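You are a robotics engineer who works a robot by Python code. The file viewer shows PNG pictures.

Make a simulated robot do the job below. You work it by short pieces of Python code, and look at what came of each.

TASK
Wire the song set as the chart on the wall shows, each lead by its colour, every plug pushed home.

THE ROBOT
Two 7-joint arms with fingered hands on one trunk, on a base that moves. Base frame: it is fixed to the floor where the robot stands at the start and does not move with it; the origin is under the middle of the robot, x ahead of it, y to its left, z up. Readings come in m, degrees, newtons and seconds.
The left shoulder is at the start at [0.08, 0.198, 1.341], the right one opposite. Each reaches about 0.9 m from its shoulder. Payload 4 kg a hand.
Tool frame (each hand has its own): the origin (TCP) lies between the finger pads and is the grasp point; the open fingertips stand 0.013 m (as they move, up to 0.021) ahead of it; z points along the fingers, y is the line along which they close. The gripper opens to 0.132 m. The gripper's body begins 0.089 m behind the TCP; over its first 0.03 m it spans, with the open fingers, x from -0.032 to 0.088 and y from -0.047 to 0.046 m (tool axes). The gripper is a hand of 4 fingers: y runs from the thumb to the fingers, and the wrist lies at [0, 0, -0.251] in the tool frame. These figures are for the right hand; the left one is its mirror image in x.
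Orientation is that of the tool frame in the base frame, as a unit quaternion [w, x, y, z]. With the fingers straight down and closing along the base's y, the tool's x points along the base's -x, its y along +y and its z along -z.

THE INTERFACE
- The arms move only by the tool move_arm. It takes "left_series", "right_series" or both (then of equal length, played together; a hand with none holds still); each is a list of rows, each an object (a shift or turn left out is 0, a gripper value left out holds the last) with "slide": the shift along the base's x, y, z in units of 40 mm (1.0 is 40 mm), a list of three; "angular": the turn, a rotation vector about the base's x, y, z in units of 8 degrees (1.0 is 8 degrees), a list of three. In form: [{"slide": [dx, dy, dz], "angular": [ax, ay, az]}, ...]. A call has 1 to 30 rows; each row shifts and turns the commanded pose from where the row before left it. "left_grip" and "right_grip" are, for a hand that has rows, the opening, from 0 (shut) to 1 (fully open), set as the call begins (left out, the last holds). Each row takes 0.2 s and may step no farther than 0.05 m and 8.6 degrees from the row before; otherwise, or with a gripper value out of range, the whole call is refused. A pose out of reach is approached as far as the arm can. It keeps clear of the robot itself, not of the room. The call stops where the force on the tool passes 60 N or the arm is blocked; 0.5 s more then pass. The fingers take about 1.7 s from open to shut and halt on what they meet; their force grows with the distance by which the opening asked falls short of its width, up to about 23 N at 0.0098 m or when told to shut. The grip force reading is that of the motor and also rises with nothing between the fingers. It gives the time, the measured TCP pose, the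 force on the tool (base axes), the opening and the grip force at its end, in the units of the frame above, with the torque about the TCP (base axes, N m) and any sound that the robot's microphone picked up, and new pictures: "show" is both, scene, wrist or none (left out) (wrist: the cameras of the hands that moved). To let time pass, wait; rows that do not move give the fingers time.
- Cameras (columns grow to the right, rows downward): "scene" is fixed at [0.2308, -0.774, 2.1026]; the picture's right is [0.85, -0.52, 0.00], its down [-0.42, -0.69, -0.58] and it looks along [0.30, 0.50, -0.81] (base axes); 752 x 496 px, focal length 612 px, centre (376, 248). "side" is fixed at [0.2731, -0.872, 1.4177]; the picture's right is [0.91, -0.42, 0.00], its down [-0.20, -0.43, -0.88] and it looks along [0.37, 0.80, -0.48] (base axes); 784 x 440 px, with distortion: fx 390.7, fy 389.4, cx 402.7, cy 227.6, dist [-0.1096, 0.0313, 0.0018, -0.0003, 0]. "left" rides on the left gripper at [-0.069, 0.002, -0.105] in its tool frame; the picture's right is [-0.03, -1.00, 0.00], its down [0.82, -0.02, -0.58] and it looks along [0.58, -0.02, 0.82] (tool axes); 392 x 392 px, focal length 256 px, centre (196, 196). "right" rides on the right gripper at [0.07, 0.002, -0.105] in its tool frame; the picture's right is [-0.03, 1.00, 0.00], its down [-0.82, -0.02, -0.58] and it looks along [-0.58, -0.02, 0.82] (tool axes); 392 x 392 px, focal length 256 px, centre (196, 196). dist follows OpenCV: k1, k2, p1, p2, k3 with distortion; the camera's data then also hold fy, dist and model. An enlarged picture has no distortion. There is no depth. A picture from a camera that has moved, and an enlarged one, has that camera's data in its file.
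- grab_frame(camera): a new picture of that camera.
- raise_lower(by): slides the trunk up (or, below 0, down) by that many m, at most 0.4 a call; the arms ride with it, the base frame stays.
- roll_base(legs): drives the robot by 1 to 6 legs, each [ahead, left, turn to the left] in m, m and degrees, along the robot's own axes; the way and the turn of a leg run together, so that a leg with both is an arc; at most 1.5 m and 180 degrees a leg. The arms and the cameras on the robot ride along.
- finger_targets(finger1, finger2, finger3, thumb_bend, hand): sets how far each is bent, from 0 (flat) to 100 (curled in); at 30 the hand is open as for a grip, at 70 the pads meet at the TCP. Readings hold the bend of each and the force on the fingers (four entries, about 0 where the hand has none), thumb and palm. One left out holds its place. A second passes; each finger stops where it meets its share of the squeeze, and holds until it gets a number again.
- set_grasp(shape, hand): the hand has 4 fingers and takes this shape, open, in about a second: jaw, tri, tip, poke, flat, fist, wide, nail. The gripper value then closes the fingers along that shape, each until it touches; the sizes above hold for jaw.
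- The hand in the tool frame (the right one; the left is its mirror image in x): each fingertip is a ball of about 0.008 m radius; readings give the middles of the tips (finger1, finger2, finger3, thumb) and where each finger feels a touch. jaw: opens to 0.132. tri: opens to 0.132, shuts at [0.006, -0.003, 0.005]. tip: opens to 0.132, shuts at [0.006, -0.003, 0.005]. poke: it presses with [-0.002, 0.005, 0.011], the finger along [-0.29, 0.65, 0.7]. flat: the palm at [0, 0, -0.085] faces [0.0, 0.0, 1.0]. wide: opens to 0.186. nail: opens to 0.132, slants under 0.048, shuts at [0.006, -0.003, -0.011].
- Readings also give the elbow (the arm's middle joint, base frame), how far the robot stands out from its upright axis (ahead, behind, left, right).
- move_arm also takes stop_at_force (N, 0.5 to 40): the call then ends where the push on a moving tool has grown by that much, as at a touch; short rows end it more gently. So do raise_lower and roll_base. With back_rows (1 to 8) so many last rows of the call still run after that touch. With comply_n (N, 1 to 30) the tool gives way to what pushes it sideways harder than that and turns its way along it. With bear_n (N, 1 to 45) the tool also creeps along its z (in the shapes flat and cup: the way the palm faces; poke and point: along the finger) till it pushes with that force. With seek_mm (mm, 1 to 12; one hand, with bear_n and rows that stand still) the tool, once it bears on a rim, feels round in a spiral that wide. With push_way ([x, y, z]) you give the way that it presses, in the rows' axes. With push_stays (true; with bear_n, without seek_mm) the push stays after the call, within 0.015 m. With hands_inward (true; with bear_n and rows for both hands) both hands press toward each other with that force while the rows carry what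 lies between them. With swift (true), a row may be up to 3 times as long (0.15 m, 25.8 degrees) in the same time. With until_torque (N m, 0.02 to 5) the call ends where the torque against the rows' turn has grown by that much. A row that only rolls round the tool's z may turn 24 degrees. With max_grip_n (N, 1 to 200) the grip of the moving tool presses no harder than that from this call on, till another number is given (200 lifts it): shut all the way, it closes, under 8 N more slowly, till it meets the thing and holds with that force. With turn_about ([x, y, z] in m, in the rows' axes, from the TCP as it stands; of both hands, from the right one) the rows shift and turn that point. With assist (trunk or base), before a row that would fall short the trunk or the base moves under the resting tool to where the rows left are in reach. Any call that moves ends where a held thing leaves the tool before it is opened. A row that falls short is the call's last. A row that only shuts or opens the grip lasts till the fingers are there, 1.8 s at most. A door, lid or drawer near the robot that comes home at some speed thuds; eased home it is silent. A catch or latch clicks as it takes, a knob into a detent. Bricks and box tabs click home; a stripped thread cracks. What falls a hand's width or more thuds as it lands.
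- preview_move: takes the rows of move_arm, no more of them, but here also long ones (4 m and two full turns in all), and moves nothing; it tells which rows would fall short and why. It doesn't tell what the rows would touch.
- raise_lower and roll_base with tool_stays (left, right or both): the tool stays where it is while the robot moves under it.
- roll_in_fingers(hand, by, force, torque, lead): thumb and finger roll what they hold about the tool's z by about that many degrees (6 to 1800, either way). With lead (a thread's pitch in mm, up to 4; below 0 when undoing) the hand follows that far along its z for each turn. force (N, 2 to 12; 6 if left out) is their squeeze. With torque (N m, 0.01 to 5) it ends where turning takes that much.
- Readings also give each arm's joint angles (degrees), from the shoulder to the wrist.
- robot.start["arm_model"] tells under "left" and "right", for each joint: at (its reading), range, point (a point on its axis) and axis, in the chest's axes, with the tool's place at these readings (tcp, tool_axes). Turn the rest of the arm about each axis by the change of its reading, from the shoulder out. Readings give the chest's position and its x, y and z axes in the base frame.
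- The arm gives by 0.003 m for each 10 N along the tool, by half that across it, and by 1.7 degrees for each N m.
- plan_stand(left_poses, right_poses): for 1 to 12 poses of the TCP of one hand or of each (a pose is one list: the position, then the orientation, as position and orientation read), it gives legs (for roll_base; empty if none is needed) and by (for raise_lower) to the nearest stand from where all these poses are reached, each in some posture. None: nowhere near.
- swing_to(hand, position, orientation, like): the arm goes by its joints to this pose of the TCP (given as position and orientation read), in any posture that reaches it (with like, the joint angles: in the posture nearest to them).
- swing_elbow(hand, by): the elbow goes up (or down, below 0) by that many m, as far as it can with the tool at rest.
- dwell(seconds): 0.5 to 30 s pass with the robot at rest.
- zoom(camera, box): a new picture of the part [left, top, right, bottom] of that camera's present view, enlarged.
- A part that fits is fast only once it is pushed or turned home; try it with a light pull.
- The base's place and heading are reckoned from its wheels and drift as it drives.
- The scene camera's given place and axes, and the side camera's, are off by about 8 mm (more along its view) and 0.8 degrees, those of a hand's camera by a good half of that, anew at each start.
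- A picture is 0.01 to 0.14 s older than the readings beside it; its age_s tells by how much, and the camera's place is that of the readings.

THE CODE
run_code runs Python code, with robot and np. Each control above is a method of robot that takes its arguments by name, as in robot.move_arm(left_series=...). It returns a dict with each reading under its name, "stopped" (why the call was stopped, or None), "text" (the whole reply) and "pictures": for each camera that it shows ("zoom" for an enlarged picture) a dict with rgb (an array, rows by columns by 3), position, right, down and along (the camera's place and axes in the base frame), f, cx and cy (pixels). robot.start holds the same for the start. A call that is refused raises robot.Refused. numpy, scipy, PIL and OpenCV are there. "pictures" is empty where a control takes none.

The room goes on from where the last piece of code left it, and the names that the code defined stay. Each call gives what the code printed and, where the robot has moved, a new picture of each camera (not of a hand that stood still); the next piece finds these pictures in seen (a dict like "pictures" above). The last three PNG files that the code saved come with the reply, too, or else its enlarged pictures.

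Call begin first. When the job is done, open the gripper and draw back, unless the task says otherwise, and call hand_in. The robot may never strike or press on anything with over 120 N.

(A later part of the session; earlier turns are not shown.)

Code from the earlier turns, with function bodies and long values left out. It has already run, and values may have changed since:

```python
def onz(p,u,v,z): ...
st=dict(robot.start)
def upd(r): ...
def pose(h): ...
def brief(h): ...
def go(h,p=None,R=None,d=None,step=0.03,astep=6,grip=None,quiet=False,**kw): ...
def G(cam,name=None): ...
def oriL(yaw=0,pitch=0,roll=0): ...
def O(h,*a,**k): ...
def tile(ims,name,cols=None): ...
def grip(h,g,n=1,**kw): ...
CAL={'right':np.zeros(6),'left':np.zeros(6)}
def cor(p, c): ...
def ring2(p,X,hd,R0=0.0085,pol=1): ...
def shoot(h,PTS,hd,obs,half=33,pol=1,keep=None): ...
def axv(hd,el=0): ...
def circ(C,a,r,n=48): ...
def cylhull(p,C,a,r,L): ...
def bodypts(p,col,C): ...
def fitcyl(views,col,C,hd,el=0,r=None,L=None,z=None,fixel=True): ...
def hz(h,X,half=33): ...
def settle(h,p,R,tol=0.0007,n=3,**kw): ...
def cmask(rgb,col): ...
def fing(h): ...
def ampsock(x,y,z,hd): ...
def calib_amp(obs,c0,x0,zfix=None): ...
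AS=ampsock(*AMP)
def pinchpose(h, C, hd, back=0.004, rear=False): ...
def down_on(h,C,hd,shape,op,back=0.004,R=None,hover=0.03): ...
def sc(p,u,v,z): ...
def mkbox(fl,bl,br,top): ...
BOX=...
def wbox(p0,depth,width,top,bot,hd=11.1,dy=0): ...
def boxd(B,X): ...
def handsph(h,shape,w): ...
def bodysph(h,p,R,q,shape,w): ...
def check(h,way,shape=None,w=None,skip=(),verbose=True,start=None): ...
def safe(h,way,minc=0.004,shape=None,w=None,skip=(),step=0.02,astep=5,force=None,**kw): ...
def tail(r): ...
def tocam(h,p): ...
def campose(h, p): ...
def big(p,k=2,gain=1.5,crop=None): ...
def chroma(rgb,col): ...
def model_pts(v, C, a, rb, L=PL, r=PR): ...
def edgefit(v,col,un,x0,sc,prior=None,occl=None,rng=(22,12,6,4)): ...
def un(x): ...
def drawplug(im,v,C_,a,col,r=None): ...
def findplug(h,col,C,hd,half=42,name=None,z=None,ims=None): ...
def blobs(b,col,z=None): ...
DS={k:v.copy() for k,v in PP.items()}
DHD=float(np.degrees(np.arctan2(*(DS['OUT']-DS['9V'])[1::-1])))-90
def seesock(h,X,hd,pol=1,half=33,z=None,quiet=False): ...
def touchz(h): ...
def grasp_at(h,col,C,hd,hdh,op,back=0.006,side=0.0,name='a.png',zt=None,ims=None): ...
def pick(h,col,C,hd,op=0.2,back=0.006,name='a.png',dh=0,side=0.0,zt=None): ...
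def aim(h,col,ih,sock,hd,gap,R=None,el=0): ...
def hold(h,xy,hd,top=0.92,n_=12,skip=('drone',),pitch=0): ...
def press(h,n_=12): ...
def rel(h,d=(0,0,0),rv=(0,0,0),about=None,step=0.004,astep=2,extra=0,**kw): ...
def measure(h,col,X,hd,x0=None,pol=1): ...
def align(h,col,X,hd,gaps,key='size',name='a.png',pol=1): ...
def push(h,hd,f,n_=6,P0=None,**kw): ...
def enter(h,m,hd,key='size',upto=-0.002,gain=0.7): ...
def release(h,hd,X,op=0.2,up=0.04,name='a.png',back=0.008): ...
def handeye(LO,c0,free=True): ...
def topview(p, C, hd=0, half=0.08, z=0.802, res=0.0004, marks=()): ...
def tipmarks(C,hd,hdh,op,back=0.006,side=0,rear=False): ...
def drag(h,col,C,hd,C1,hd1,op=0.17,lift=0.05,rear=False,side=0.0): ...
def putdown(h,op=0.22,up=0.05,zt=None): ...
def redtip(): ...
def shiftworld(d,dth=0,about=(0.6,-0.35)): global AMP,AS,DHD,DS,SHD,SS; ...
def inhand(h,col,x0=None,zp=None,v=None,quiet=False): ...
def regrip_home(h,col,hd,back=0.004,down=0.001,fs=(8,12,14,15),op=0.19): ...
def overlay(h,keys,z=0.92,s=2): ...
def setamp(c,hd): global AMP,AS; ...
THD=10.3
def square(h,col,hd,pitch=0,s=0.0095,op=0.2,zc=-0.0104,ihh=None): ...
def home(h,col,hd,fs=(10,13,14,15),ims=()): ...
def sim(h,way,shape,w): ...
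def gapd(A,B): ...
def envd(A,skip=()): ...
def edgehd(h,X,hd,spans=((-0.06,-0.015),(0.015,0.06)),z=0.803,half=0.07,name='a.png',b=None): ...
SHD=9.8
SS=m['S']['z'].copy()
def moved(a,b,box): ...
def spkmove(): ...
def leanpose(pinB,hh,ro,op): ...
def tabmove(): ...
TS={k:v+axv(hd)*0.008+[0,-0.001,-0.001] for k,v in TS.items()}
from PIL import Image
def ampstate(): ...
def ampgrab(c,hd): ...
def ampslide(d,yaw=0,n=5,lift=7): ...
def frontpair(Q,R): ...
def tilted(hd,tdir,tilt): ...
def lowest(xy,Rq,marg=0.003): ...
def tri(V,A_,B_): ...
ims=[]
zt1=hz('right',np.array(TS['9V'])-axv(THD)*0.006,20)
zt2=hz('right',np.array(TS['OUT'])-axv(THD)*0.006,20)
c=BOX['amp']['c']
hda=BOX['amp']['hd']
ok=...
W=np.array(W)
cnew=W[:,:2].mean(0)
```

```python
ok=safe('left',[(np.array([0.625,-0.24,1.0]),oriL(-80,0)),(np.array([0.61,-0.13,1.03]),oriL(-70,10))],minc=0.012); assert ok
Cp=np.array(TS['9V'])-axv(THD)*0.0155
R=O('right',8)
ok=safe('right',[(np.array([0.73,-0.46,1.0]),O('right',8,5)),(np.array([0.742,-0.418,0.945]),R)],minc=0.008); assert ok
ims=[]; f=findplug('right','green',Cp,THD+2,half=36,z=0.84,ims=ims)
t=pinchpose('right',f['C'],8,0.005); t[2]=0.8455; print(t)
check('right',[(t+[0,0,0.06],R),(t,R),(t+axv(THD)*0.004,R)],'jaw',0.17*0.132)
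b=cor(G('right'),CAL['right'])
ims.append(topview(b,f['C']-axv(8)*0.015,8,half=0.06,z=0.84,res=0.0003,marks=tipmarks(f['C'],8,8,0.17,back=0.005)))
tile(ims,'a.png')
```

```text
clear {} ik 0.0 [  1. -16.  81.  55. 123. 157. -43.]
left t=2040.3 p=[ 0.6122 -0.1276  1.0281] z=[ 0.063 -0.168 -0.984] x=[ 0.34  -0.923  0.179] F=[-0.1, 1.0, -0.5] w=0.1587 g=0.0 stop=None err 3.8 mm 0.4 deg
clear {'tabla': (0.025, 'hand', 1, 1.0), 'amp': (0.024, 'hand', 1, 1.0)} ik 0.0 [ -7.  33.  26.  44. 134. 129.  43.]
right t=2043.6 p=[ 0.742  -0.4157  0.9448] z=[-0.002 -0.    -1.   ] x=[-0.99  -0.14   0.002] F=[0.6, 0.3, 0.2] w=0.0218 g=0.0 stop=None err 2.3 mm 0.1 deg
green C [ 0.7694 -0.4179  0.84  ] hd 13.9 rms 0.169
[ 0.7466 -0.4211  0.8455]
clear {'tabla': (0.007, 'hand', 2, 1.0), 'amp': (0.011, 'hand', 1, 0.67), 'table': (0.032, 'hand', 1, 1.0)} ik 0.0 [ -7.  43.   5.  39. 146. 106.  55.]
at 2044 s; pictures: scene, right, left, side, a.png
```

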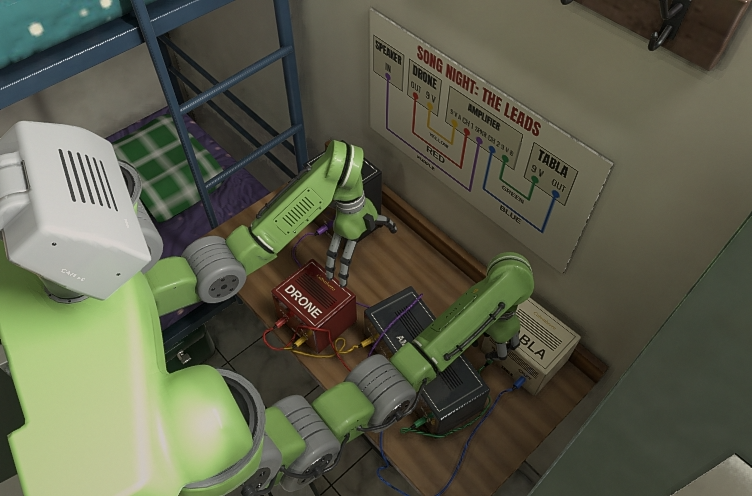

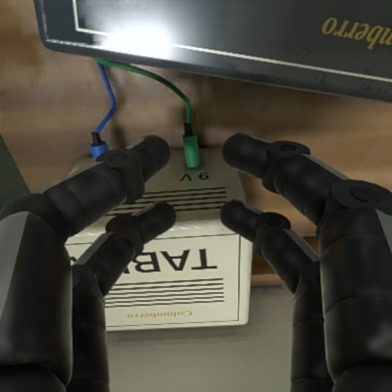

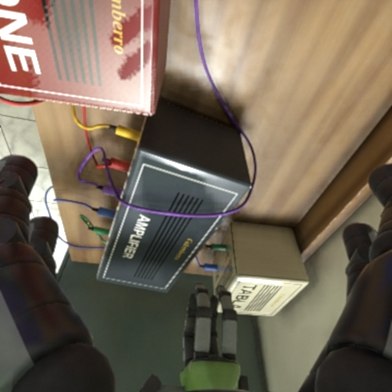

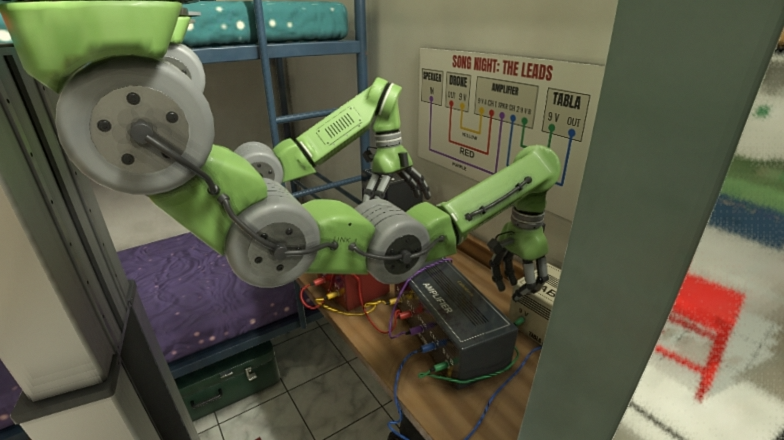

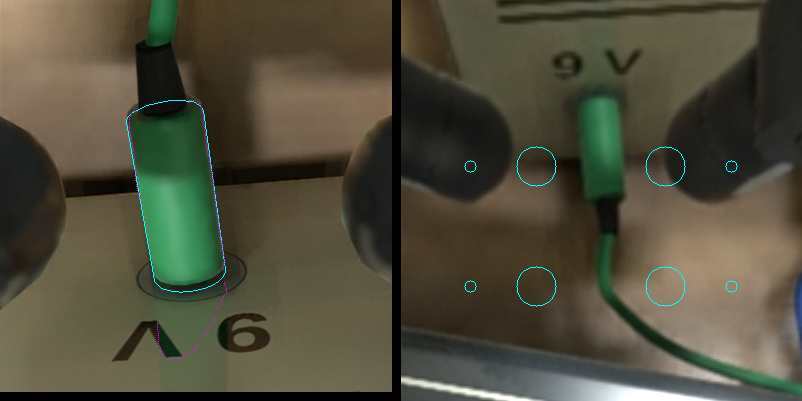

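```python
R=O('right',10.3); t=pinchpose('right',f['C'],10.3,0.005); t[2]=0.845
ok=safe('right',[(t+[0,0,0.06],R),(t+[0,0,0.02],R)],minc=0.004,step=0.008,force=3); assert ok
settle('right',t+[0,0,0.02],R,tol=0.001,n=2)
ims=[]; f2=findplug('right','green',f['C'],13.9,half=46,z=0.84,ims=ims)
t=pinchpose('right',f2['C'] if np.linalg.norm(f2['C']-f['C'])<0.004 else f['C'],10.3,0.005); t[2]=0.845
ok=safe('right',[(t,R)],minc=0.003,step=0.004,force=3); settle('right',t,R,tol=0.0008,n=2,stop_at_force=3); print(brief('right')); fing('right')
ims.append(big(hz('right',f2['C'],60),1,1.6)); tile(ims,'a.png')
```

```text
clear {'tabla': (0.013, 'hand', 1, 1.0), 'amp': (0.01, 'hand', 1, 1.0)} ik 0.0 [ -7.  39.  10.  43. 143. 112.  50.]
right t=2047.8 p=[ 0.7465 -0.4228  0.866 ] z=[ 0.004  0.004 -1.   ] x=[-0.984 -0.179 -0.004] F=[-0.2, 0.3, 0.3] w=0.0218 g=0.0 stop=None err 1.3 mm 0.3 deg
green C [ 0.7698 -0.4171  0.84  ] hd 14.1 rms 0.139
clear {'tabla': (0.012, 'hand', 0, 1.0), 'amp': (0.01, 'hand', 0, 1.0), 'table': (0.032, 'hand', 0, 1.0)} ik 0.0 [ -7.  42.   6.  40. 146. 107.  52.]
right t=2050.1 p=[ 0.7472 -0.422   0.8451] z=[-0.004 -0.004 -1.   ] x=[-0.983 -0.181  0.004] F=[-0.4, -0.5, 0.1] w=0.0218 g=0.0 stop=None err 0.8 mm 0.4 deg
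right t=2050.1 p=[ 0.7472 -0.422   0.8451] z=[-0.004 -0.004 -1.   ] x=[-0.983 -0.181  0.004] F=[-0.4, -0.5, 0.1] w=0.0218 g=0.0 stop=None
  tips [[0.0179, 0.0197, 0.0049], [-0.0181, 0.019, 0.0058], [-0.0184, -0.0188, 0.0047], [0.0178, -0.0193, 0.0064]] ff [0.0, 0.0, 0.0, 0.2, 0.0, 0.1] bend [63.0, 63.0, 63.0, 64.0] touch [None, [-0.0195, 0.0059, -0.0049], [-0.0206, -0.0042, -0.0066], None]
at 2050 s; pictures: scene, right, side, a.png
```

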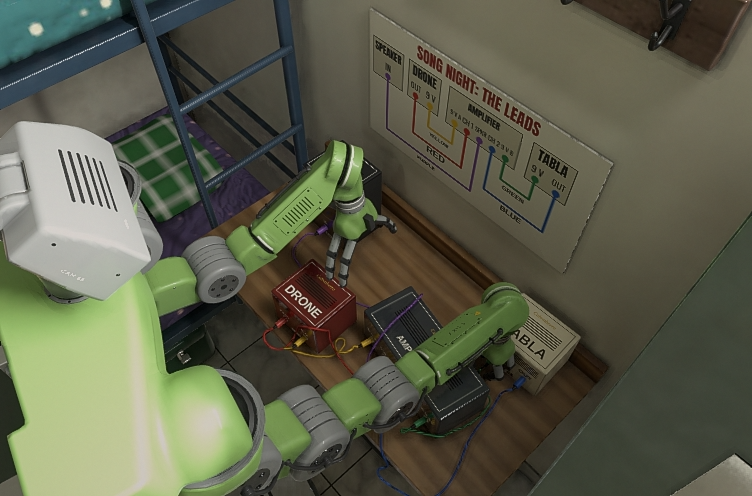

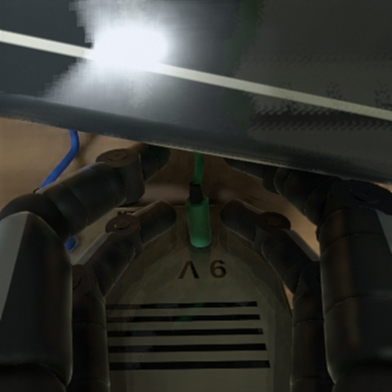

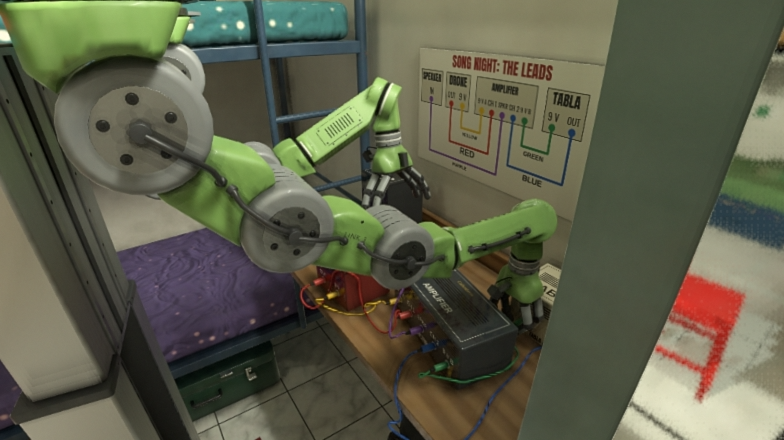

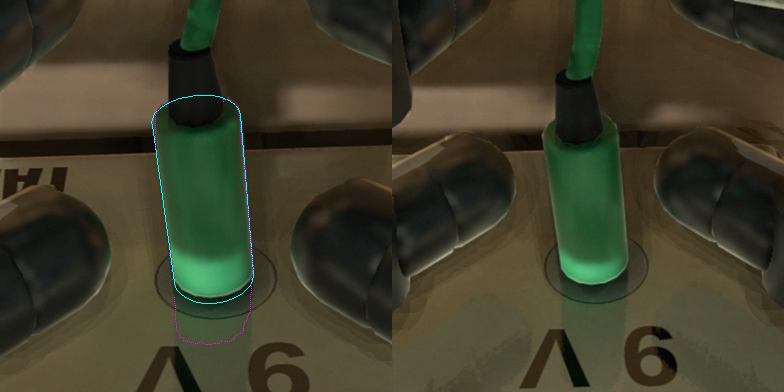

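```python
grip('right',0,n=6,max_grip_n=14); print(brief('right')); fing('right')
rel('right',axv(THD+90)*0.0012,extra=2); print(brief('right'))
P0=pose('right')[0]
for f_ in(4,7,9,11):
    s=push('right',THD,f_,6,P0)
    if s or st['stopped']: break
fing('right')
tile([big(hz('right',f2['C']+axv(THD)*0.006,45),2,1.8)],'a.png')
```

```text
right t=2052.1 p=[ 0.747  -0.4219  0.845 ] z=[-0.004 -0.002 -1.   ] x=[-0.983 -0.183  0.004] F=[0.4, 0.6, 0.5] w=0.0001 g=14.1 stop=None
  tips [[0.0184, 0.0095, 0.0055], [-0.0178, 0.0114, 0.0049], [-0.0181, -0.0116, 0.0041], [0.0194, -0.0047, 0.0074]] ff [0.0, 12.9, 12.5, 0.0, 0.0, 0.0] bend [68.0, 68.0, 69.0, 70.0] touch [None, [-0.0193, 0.006, 0.0064], [-0.0187, -0.0061, 0.0047], None]
right t=2052.8 p=[ 0.7478 -0.4205  0.8453] z=[-0.002 -0.004 -1.   ] x=[-0.983 -0.181  0.002] F=[0.8, -1.5, -0.1] w=0.0001 g=14.2 stop=None
push 4 travel mm [ 0.4  0.  -0.2] F mean [-2.6 -1.   0.2] now -3.5 None   | stops so far: 2
push 7 travel mm [ 1.1  1.4 -1.4] F mean [-5.9 -1.1  0.6] now -5.0 None   | stops so far: 2
push 9 travel mm [ 3.1 -0.2  0.4] F mean [-8.1 -0.7  1.1] now -8.9 None   | stops so far: 2
push 11 travel mm [ 3.2 -0.1  0.2] F mean [-10.4  -0.7   2. ] now -10.6 None   | stops so far: 2
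  tips [[0.0184, 0.0095, 0.0055], [-0.0178, 0.0114, 0.0049], [-0.0181, -0.0116, 0.0041], [0.0194, -0.0047, 0.0074]] ff [0.0, 13.0, 14.4, 0.0, 0.0, 0.0] bend [68.0, 69.0, 69.0, 70.0] touch [None, [-0.0188, 0.006, 0.005], [-0.0183, -0.006, 0.0052], None]
at 2059 s; pictures: scene, right, side, a.png
```

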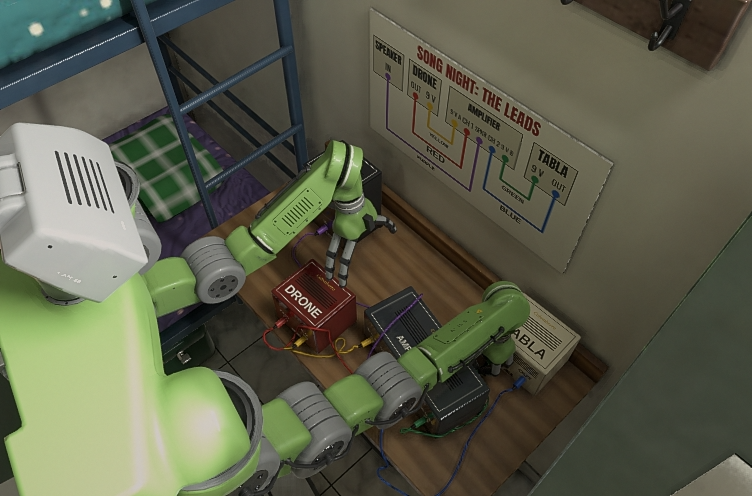

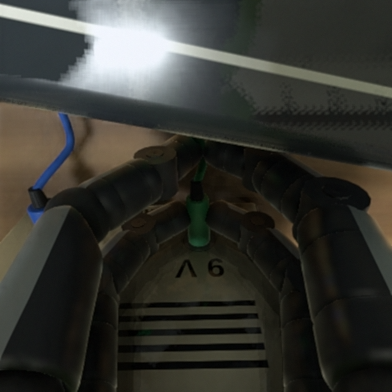

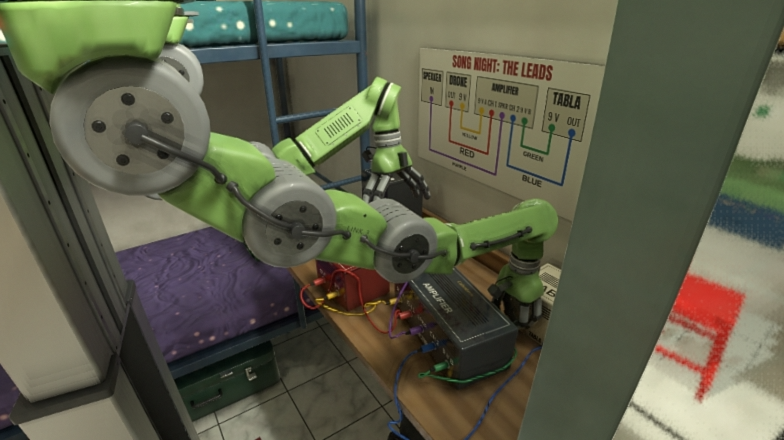

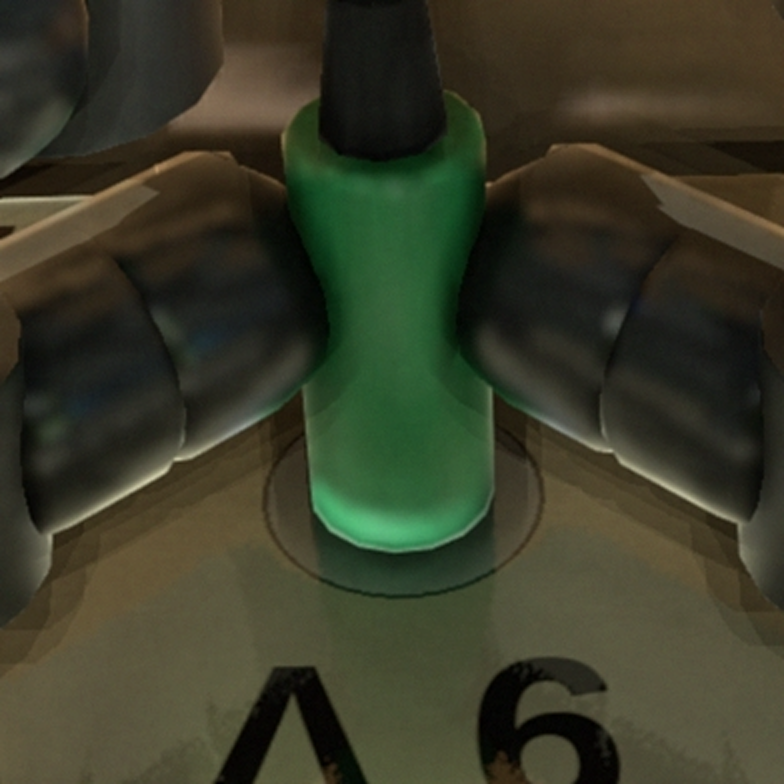

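```python
s=push('right',THD,13,6,P0); fing('right')
push('right',THD,1,5,P0); P1=pose('right')[0]
r=upd(robot.move_arm(right_series=[{}]*6,bear_n=1.5,push_way=[float(x) for x in -axv(THD)])); print('pull',st.get('right_mean force'),'moved mm',round(float((pose('right')[0]-P1)@axv(THD))*1000,1),end=' '); tail(r)
s=push('right',THD,9,7,P0); push('right',THD,2,5,P0)
grip('right',0.17,n=3,max_grip_n=200); print(brief('right')); fing('right')
r=rel('right',-axv(THD)*0.002+[0,0,0.105],step=0.008,stop_at_force=3); print(brief('right'))
ok=safe('right',[(np.array([0.765,-0.40,0.975]),O('right',-79))],minc=0.012,grip=0.6)
zt1b=hz('right',np.array(TS['9V'])-axv(THD)*0.006,20); zt2b=hz('right',np.array(TS['OUT'])-axv(THD)*0.006,20)
tile([big(zt1,1,1.4),big(zt1b,1,1.4),big(zt2b,1,1.4)],'b.png')
```

```text
push 13 travel mm [3.2 1.4 0.5] F mean [-11.7  -0.7   3. ] now -12.5 None   | stops so far: 2
  tips [[0.0184, 0.0095, 0.0055], [-0.0178, 0.0114, 0.0049], [-0.0181, -0.0116, 0.0041], [0.0194, -0.0047, 0.0074]] ff [0.1, 13.3, 14.2, 0.0, 0.0, 0.0] bend [68.0, 69.0, 69.0, 70.0] touch [None, [-0.019, 0.0064, 0.0064], [-0.0182, -0.0063, 0.0048], None]
push 1 travel mm [1.5 0.8 0.5] F mean [-4.7 -0.3  1.2] now -1.2 None   | stops so far: 2
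pull [1.32, 0.79, -0.07] moved mm 1.4   | stops so far: 2
push 9 travel mm [2.8 1.9 0.2] F mean [-8.5 -0.   1.9] now -9.2 None   | stops so far: 2
push 2 travel mm [2.3 1.9 0.7] F mean [-4.  -0.1  0.8] now -2.2 None   | stops so far: 2
right t=2066.7 p=[ 0.7496 -0.4196  0.8455] z=[ 0.002  0.002 -1.   ] x=[-0.983 -0.181 -0.002] F=[0.7, -0.3, -0.1] w=0.0234 g=0.1 stop=None
  tips [[0.0182, 0.0193, 0.0046], [-0.0182, 0.0205, 0.0048], [-0.0181, -0.0187, 0.0041], [0.0176, -0.0194, 0.0049]] ff [0.0, 0.0, 0.1, 0.0, 0.1, 0.0] bend [63.0, 63.0, 63.0, 63.0] touch [None, [-0.0189, 0.0067, 0.0066], [-0.0178, -0.0057, 0.0044], None]
right t=2071.3 p=[ 0.7487 -0.4191  0.9497] z=[ 0.002  0.002 -1.   ] x=[-0.983 -0.181 -0.002] F=[0.7, -0.3, -0.2] w=0.0234 g=0.0 stop=None
clear {'tabla': (0.022, 'hand', 0, 0.15)} ik 0.0 [ -9.  48.   4.  55. 128. 137. 125.]
right t=2075.3 p=[ 0.7645 -0.4003  0.9759] z=[-0.005  0.004 -1.   ] x=[-0.191  0.982  0.005] F=[0.0, 0.7, -0.1] w=0.0783 g=0.0 stop=None err 1.1 mm 0.3 deg
at 2075 s; pictures: scene, right, side, b.png
```

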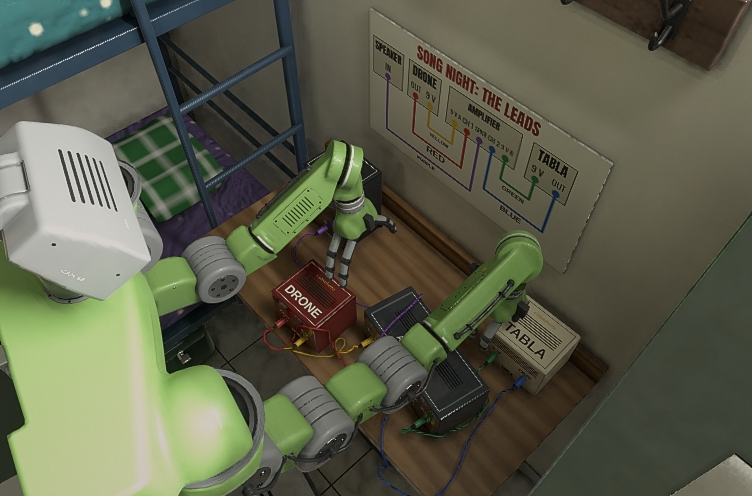

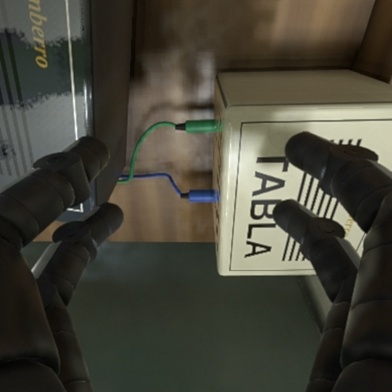

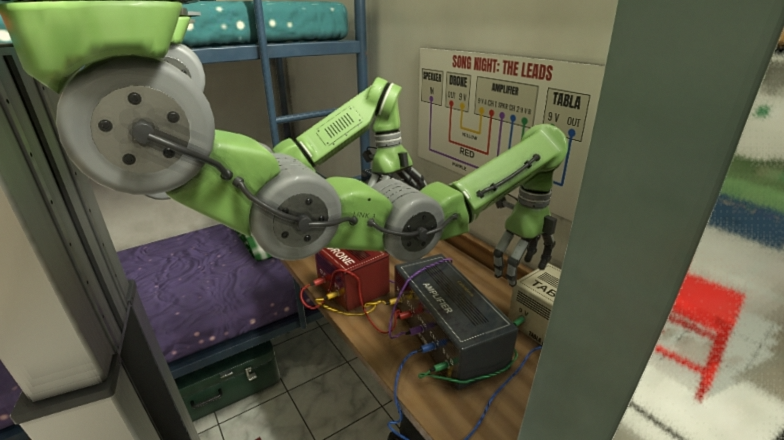

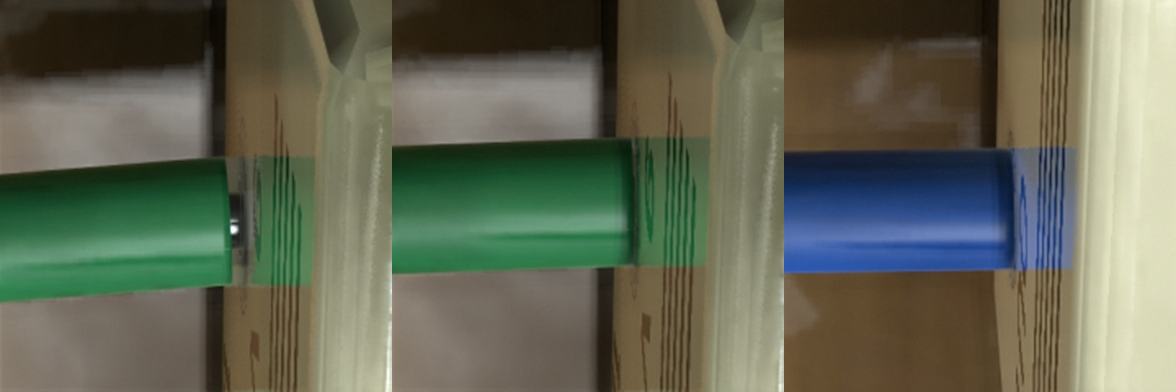

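```python
ok=safe('right',[(np.array([0.74,-0.47,1.05]),O('right',-30,8)),(np.array([0.66,-0.565,1.15]),O('right',0,35))],minc=0.012); assert ok
s0=robot.start['pictures']['scene']; s1=G('scene')
tile([big(s0,3,1.6,crop=(250,230,600,460)),big(s1,3,1.6,crop=(250,230,600,460))],'a.png',cols=1)
```

```text
clear {} ik 0.0 [ 13.  -0.  52.  99. 122. 155.  16.]
right t=2080.2 p=[ 0.663  -0.5634  1.1499] z=[ 0.571  0.006 -0.821] x=[-0.821 -0.005 -0.571] F=[0.2, -0.6, 0.3] w=0.0783 g=0.1 stop=None err 3.4 mm 0.5 deg
at 2080 s; pictures: scene, right, side, a.png
```

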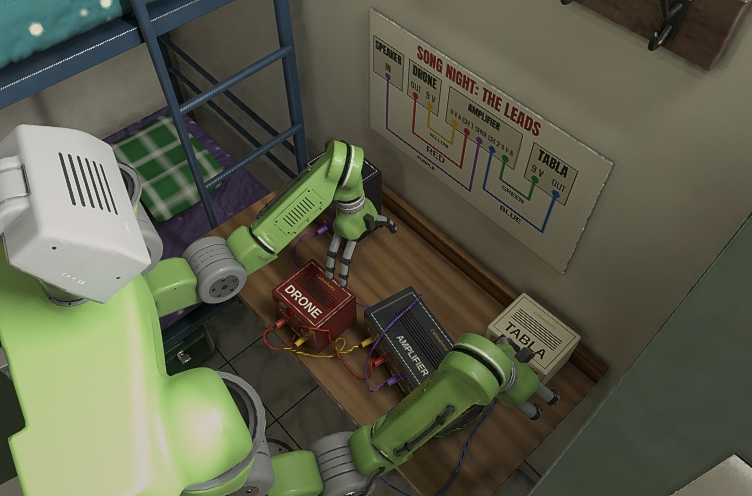

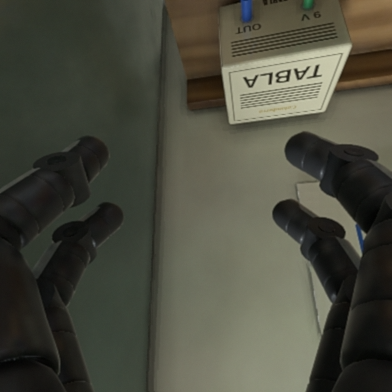

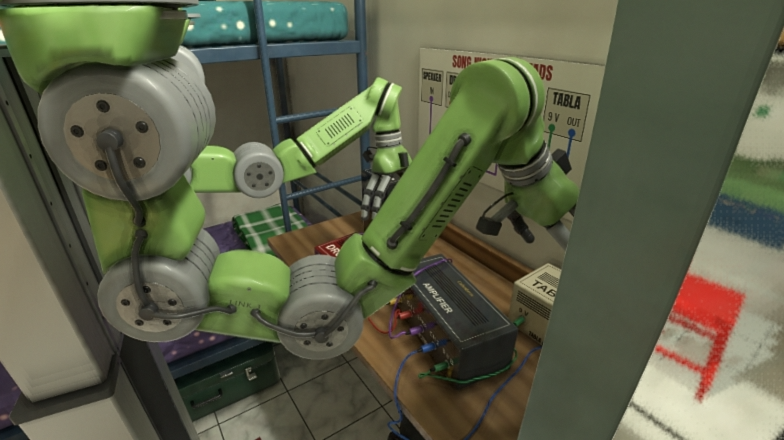

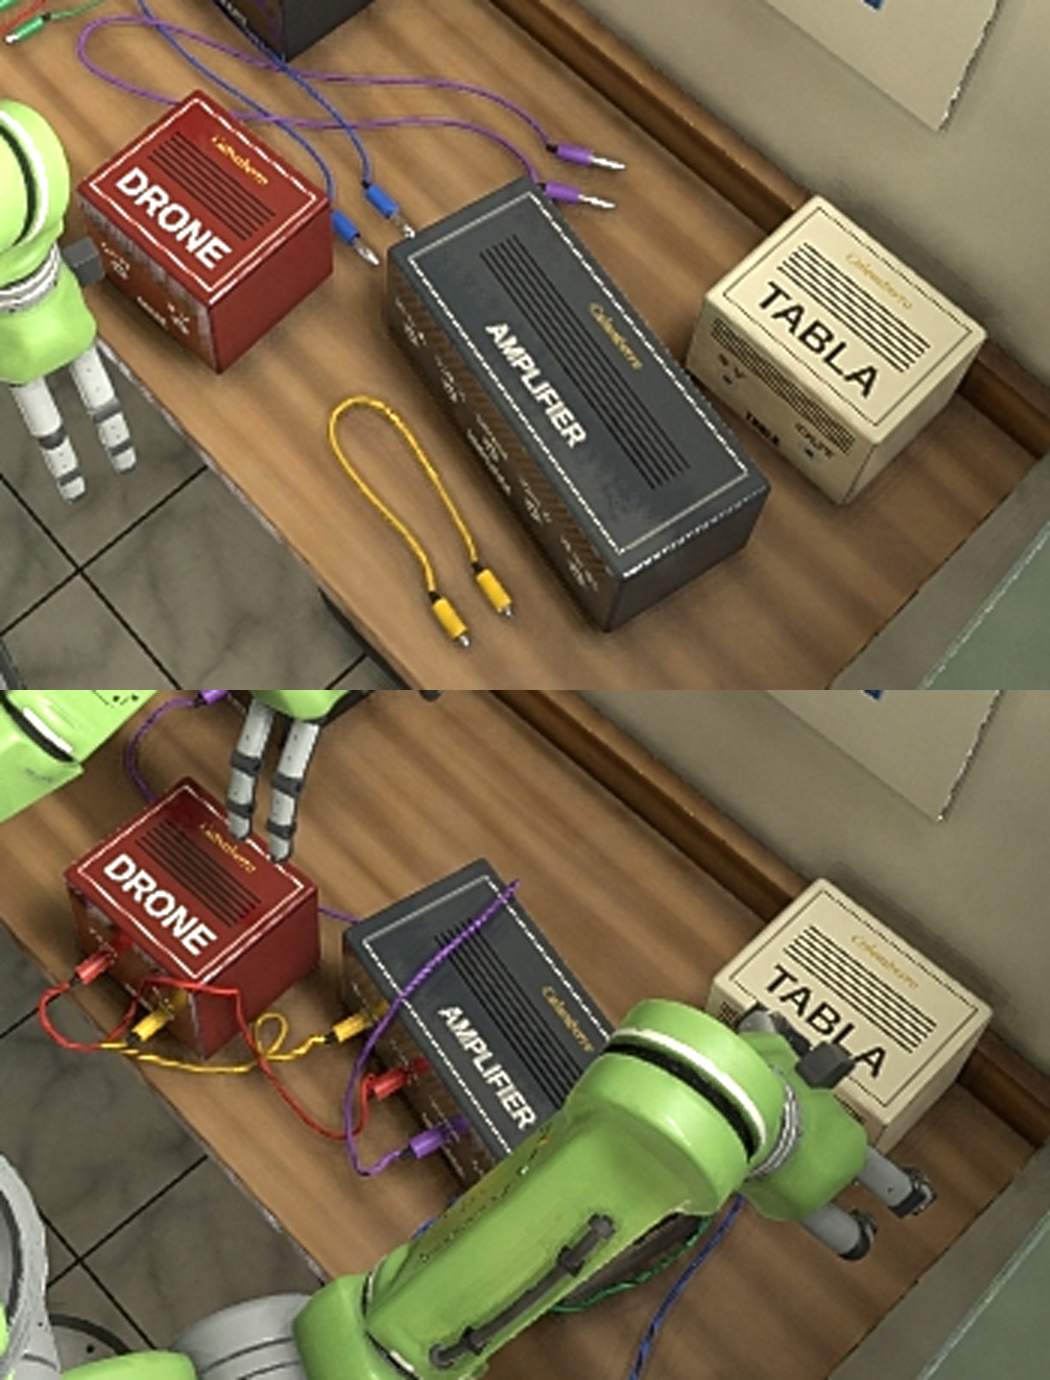

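```python
for nm,a,b in[('amp',(529,176),(481,168)),('amp',(388,247),(344,240)),('drone',(330,197),(317,192)),('tabla',(817,195),(823,188))]:
    print(nm,(onz(s1,250+b[0]/3,230+b[1]/3,0.915)-onz(s0,250+a[0]/3,230+a[1]/3,0.915)).round(4))
c=BOX['amp']['c']; hda=BOX['amp']['hd']
ok=safe('left',[(np.array([0.625,-0.24,1.0]),oriL(-80,0)),(np.r_[c,0.97],oriL(hda-90))],minc=0.012,grip=0.87); assert ok
ampgrab(c,hda)
W=ampslide(np.array([0.019,-0.007]),yaw=0,n=4,lift=7)
grip('left',0.85,n=3)
W=np.array(W); cnew=W[:,:2].mean(0); print(cnew)
r=go('left',np.r_[cnew,0.985],oriL(-91),step=0.010,stop_at_force=4)
setamp(cnew,-0.8)
Image.fromarray(overlay('left',['amp','tabla'],z=0.915,s=2)).save('a.png')
```

```text
amp [-0.0272  0.025   0.    ]
amp [-0.0248  0.0221  0.    ]
drone [-0.0062  0.0089  0.    ]
tabla [0.0078 0.0025 0.    ]
clear {} ik 0.0 [-29.  14.  53.  42. 127. 139. -25.]
left t=2083.5 p=[ 0.634  -0.3399  0.97  ] z=[-0.    -0.003 -1.   ] x=[-0.017 -1.     0.003] F=[0.3, -0.3, -0.1] w=0.1593 g=0.1 stop=None err 0.5 mm 0.2 deg
  edges x,y,z [(0.5698, -0.3223, 0.9157), (0.5684, -0.3597, 0.9152), (0.6988, -0.3594, 0.9156), (0.7001, -0.3239, 0.9158)] F [-1.2, 0.4, 3.8] T [-0.04, 0.08, 0.01] ff [25.0, 25.8, 25.5, 0.0, 23.0]
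  edges x,y,z [(0.5677, -0.3224, 0.916), (0.5669, -0.3598, 0.9155), (0.6971, -0.3599, 0.9152), (0.6974, -0.3243, 0.915)] F [-11.6, 4.8, 1.3] T [-0.01, 1.01, -0.05] ff [29.0, 27.6, 22.4, 0.0, 18.5]
  edges x,y,z [(0.5713, -0.3232, 0.915), (0.5704, -0.3604, 0.9144), (0.7011, -0.3606, 0.9138), (0.7009, -0.324, 0.9138)] F [-19.2, 8.9, 0.3] T [-0.06, 0.45, -0.1] ff [29.8, 29.6, 21.6, 0.1, 16.9]
  edges x,y,z [(0.5783, -0.3251, 0.9137), (0.5774, -0.3627, 0.9152), (0.7077, -0.363, 0.9), (0.7082, -0.3259, 0.9052)] F [-14.1, 5.2, -5.2] T [0.0, 0.39, -0.1] ff [27.6, 27.7, 22.2, 0.0, 17.0]
  edges x,y,z [(0.583, -0.3269, 0.9153), (0.5828, -0.3642, 0.915), (0.7125, -0.3636, 0.9032), (0.7141, -0.3269, 0.9078)] F [-13.7, 4.6, -5.4] T [-0.06, 0.42, -0.05] ff [27.3, 27.3, 22.2, 0.0, 17.3]
  edges x,y,z [(0.5867, -0.3293, 0.9153), (0.5867, -0.3668, 0.9147), (0.7158, -0.366, 0.9028), (0.7179, -0.3291, 0.9084)] F [-16.0, 6.7, -5.0] T [0.0, 0.29, -0.09] ff [27.4, 27.5, 21.7, 0.0, 17.1]
  edges x,y,z [(0.586, -0.3281, 0.9153), (0.586, -0.3658, 0.9141), (0.7159, -0.3662, 0.9022), (0.7162, -0.3288, 0.9082)] F [-4.0, 0.8, -1.2] T [0.01, -0.47, 0.01] ff [24.3, 23.4, 24.8, 0.0, 21.3]
[ 0.651  -0.3472]
left t=2101.6 p=[ 0.654  -0.3461  0.9878] z=[-0.007 -0.001 -1.   ] x=[-0.017 -1.     0.001] F=[-1.3, 0.2, 0.0] w=0.1595 g=0.1 stop=None err 4.2 mm 0.4 deg
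at 2102 s; pictures: scene, left, side, a.png
```

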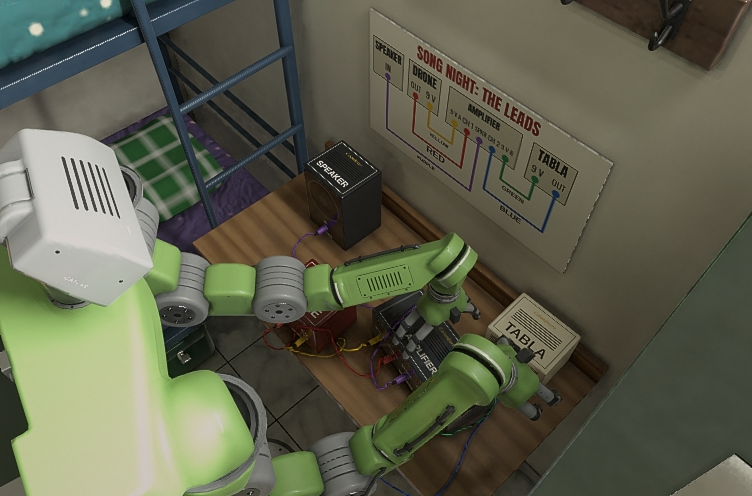

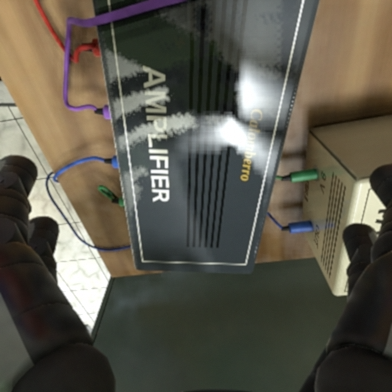

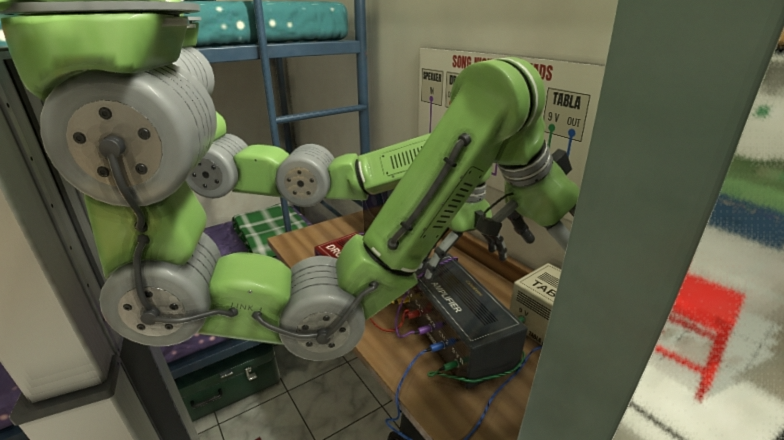

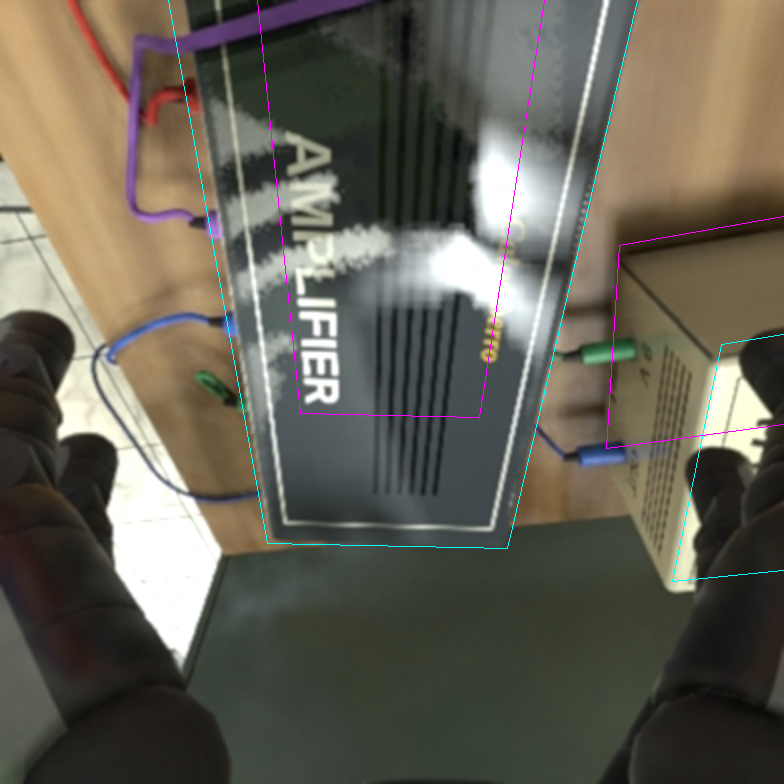

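```python
upd(robot.set_grasp(shape='jaw',hand='left')); grip('left',0.8)
r=upd(robot.dwell(seconds=20)); tail(r)
ims=[]
ok=safe('left',[(np.array([0.757,-0.385,0.985]),oriL(-79,8))],minc=0.012); assert ok
for k in('9V','OUT'): ims.append(big(hz('left',np.array(TS[k])-axv(THD)*0.008,22),1,1.4))
ok=safe('left',[(np.array([0.66,-0.38,0.99]),oriL(-90,0)),(np.array([0.568,-0.40,0.975]),oriL(-91))],minc=0.012); assert ok
for k in('9VB','CH2'): ims.append(big(hz('left',AS[k]-axv(-1)*0.010,26),1,1.6))
ok=safe('left',[(np.array([0.571,-0.275,0.98]),oriL(-91))],minc=0.012); assert ok
for k in('SPKR','CH1'): ims.append(big(hz('left',AS[k]-axv(-1)*0.010,26),1,1.6))
tile(ims,'a.png',cols=3)
```

```text
| stops so far: 2
clear {} ik 0.0 [-24.  56.  14.  26. 150. 113.  -1.]
left t=2125.6 p=[ 0.7552 -0.3871  0.9836] z=[ 0.021 -0.131 -0.991] x=[ 0.189 -0.973  0.133] F=[0.1, 0.2, 0.6] w=0.1054 g=0.1 stop=None err 3.1 mm 0.4 deg
clear {} ik 0.0 [-39.   6.  64.  41. 123. 145. -19.]
left t=2128.5 p=[ 0.5653 -0.3988  0.974 ] z=[-0.006  0.    -1.   ] x=[-0.017 -1.     0.   ] F=[-0.3, 0.5, 0.2] w=0.1054 g=0.0 stop=None err 3.1 mm 0.3 deg
clear {} ik 0.0 [-25. -13.  77.  51. 115. 153. -40.]
left t=2130.4 p=[ 0.5742 -0.2759  0.9811] z=[-0.001  0.004 -1.   ] x=[-0.017 -1.    -0.004] F=[-0.6, 0.2, 0.4] w=0.1054 g=0.0 stop=None err 3.5 mm 0.3 deg
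at 2130 s; pictures: scene, left, side, a.png
```

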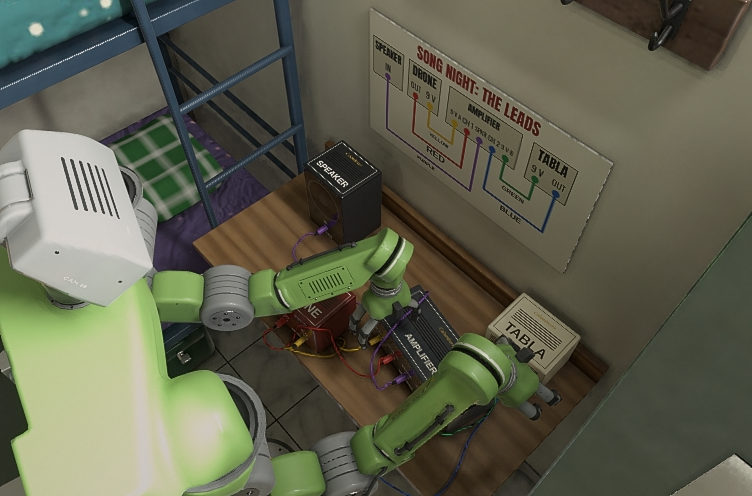

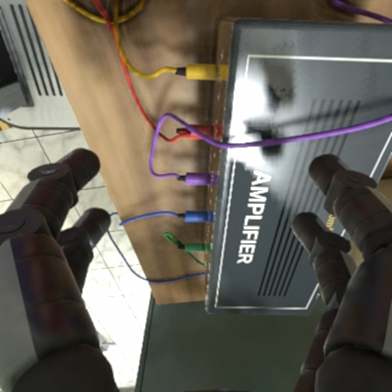

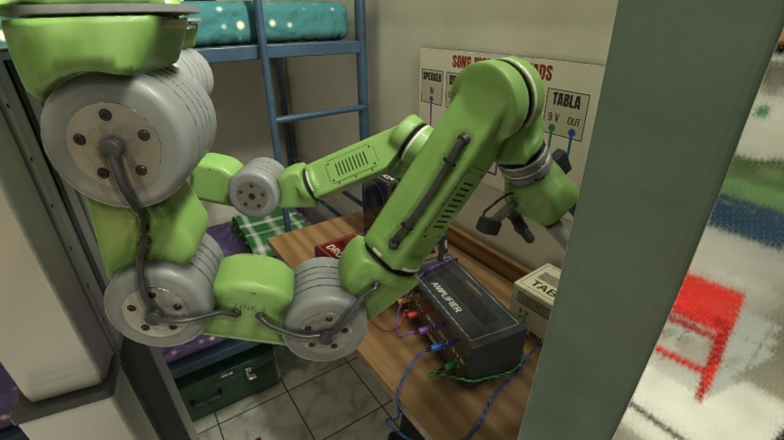

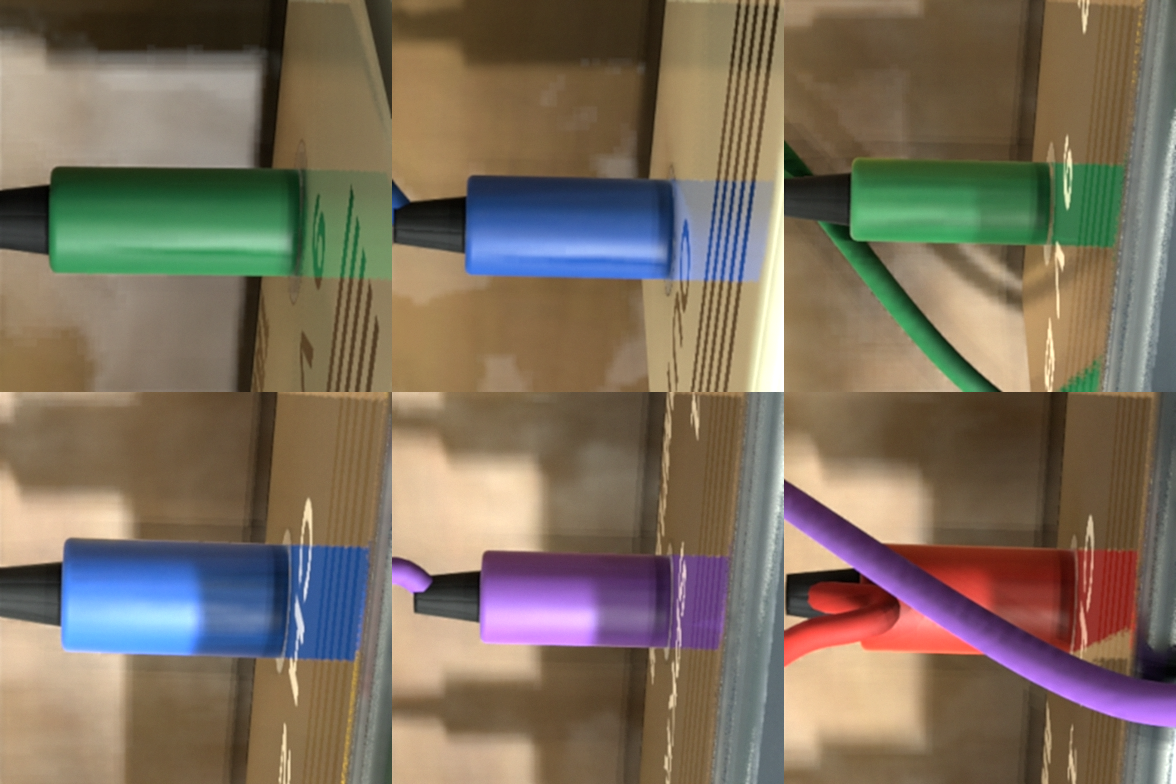

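```python
ims=[big(hz('left',AS['9VA']-axv(-1)*0.010,28),1,1.6)]
ok=safe('left',[(np.array([0.585,-0.15,1.04]),oriL(-30,10)),(np.array([0.60,-0.02,1.08]),oriL(50,12)),(np.array([0.615,0.02,1.08]),oriL(95,5))],minc=0.02); assert ok
ims.append(big(hz('left',SS-axv(SHD)*0.010,20),1,1.9))
ok=safe('left',[(np.array([0.59,-0.03,1.08]),oriL(0,15)),(np.array([0.575,-0.08,1.05]),oriL(-77,0))],minc=0.02); assert ok
r=upd(robot.roll_base(legs=[[-0.16,0,0]])); print(r['stopped'],st['robot x, y, heading'],brief('left'))
ok=safe('left',[(np.array([0.415,-0.085,0.99]),oriL(-77,0))],minc=0.02); assert ok
print(DS)
for k in DS: ims.append(big(hz('left',DS[k]-axv(DHD)*0.010,30),1,1.6))
tile(ims,'a.png',cols=2)
```

```text
clear {} ik 0.0033 [ 12.  -5.  94.  30. 101. 163.  97.]
NOT MOVING: left hand would fall short: row 22 (row 22: joint 3, 6 at its end (1 is at the shoulder); short by 0.003 m and 4.0 degrees; the last pose is in reach with the trunk moved by 0.05 m; with assist the robot looks for a place from which the rows are in reach)
left fingertips at the last pose, as now bent (base frame): [[0.675, 0.007, 1.072], [0.673, 0.043, 1.076], [0.551, 0.033, 1.075], [0.554, -0.004, 1.072]]
Traceback (most recent call last):
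  File "code287", line 2, in <module>
    ok=safe('left',[(np.array([0.585,-0.15,1.04]),oriL(-30,10)),(np.array([0.60,-0.02,1.08]),oriL(50,12)),(np.array([0.615,0.02,1.08]),oriL(95,5))],minc=0.02); assert ok
                                                                                                                                                                       ^^
AssertionError
at 2130 s; pictures: scene, side, 2508_zoom.png
```

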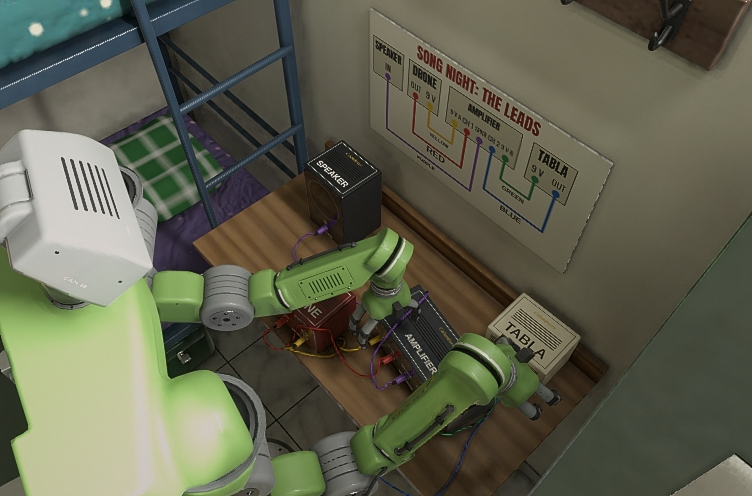

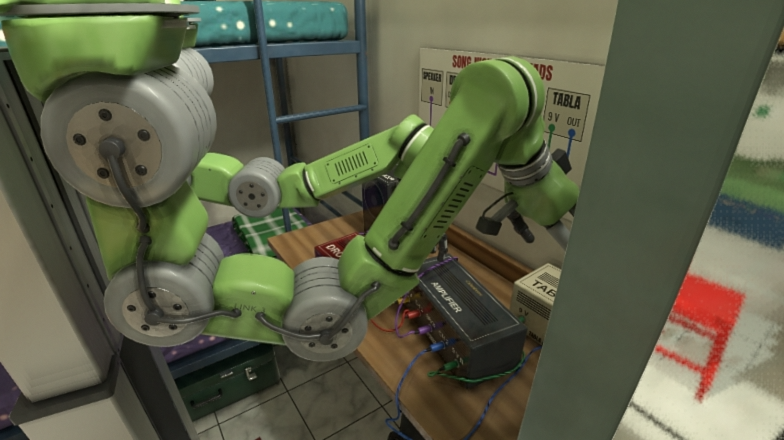

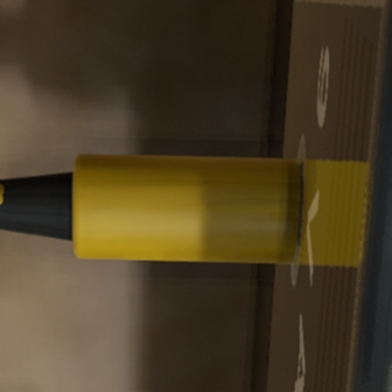

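```python
ok=safe('left',[(np.array([0.60,-0.17,1.02]),oriL(-30,8)),(np.array([0.63,-0.06,1.0]),oriL(50,10)),(np.array([0.635,-0.02,0.99]),oriL(98,12))],minc=0.015); assert ok
ims=[big(hz('left',SS-axv(SHD)*0.010,20),1,1.9)]
ok=safe('left',[(np.array([0.61,-0.07,1.02]),oriL(10,10)),(np.array([0.585,-0.09,1.02]),oriL(-77,0))],minc=0.015); assert ok
r=upd(robot.roll_base(legs=[[-0.16,0,0]])); print(r['stopped'],st['robot x, y, heading'],brief('left'))
ok=safe('left',[(np.array([0.415,-0.085,0.99]),oriL(-77,0))],minc=0.02); assert ok
print(DS)
for k in DS: ims.append(big(hz('left',DS[k]-axv(DHD)*0.010,30),1,1.6))
tile(ims,'a.png',cols=3)
```

```text
clear {'spk': (0.028, 'hand', 2, 1.0)} ik 0.0 [  3.   1.  59.  57.  93. 163. 106.]
left t=2140.3 p=[ 0.635  -0.0206  0.9897] z=[-0.035  0.202 -0.979] x=[-0.131  0.97   0.205] F=[0.0, 0.3, -0.9] w=0.1054 g=0.1 stop=None err 0.7 mm 0.5 deg
clear {} ik 0.0 [  0. -24.  93.  45. 117. 151. -50.]
left t=2148.3 p=[ 0.5865 -0.0918  1.0184] z=[-0.002 -0.003 -1.   ] x=[ 0.226 -0.974  0.002] F=[-0.6, 0.7, -0.5] w=0.1054 g=0.0 stop=None err 2.8 mm 0.2 deg
None [-0.0491, -0.2862, -0.5] left t=2150.3 p=[ 0.4236 -0.0926  1.02  ] z=[-0.001 -0.002 -1.   ] x=[ 0.222 -0.975  0.001] F=[-0.5, -0.5, 0.0] w=0.1054 g=0.0 stop=None
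clear {} ik 0.0 [  1. -25.  87.  51. 119. 149. -49.]
left t=2151.1 p=[ 0.4158 -0.0857  0.9901] z=[-0.001 -0.002 -1.   ] x=[ 0.222 -0.975  0.001] F=[0.0, -0.5, 0.5] w=0.1054 g=0.1 stop=None err 1.1 mm 0.2 deg
{'9V': array([ 0.4426, -0.1364,  0.8437]), 'OUT': array([ 0.4264, -0.0697,  0.841 ])}
at 2151 s; pictures: scene, right, left, side, a.png
```

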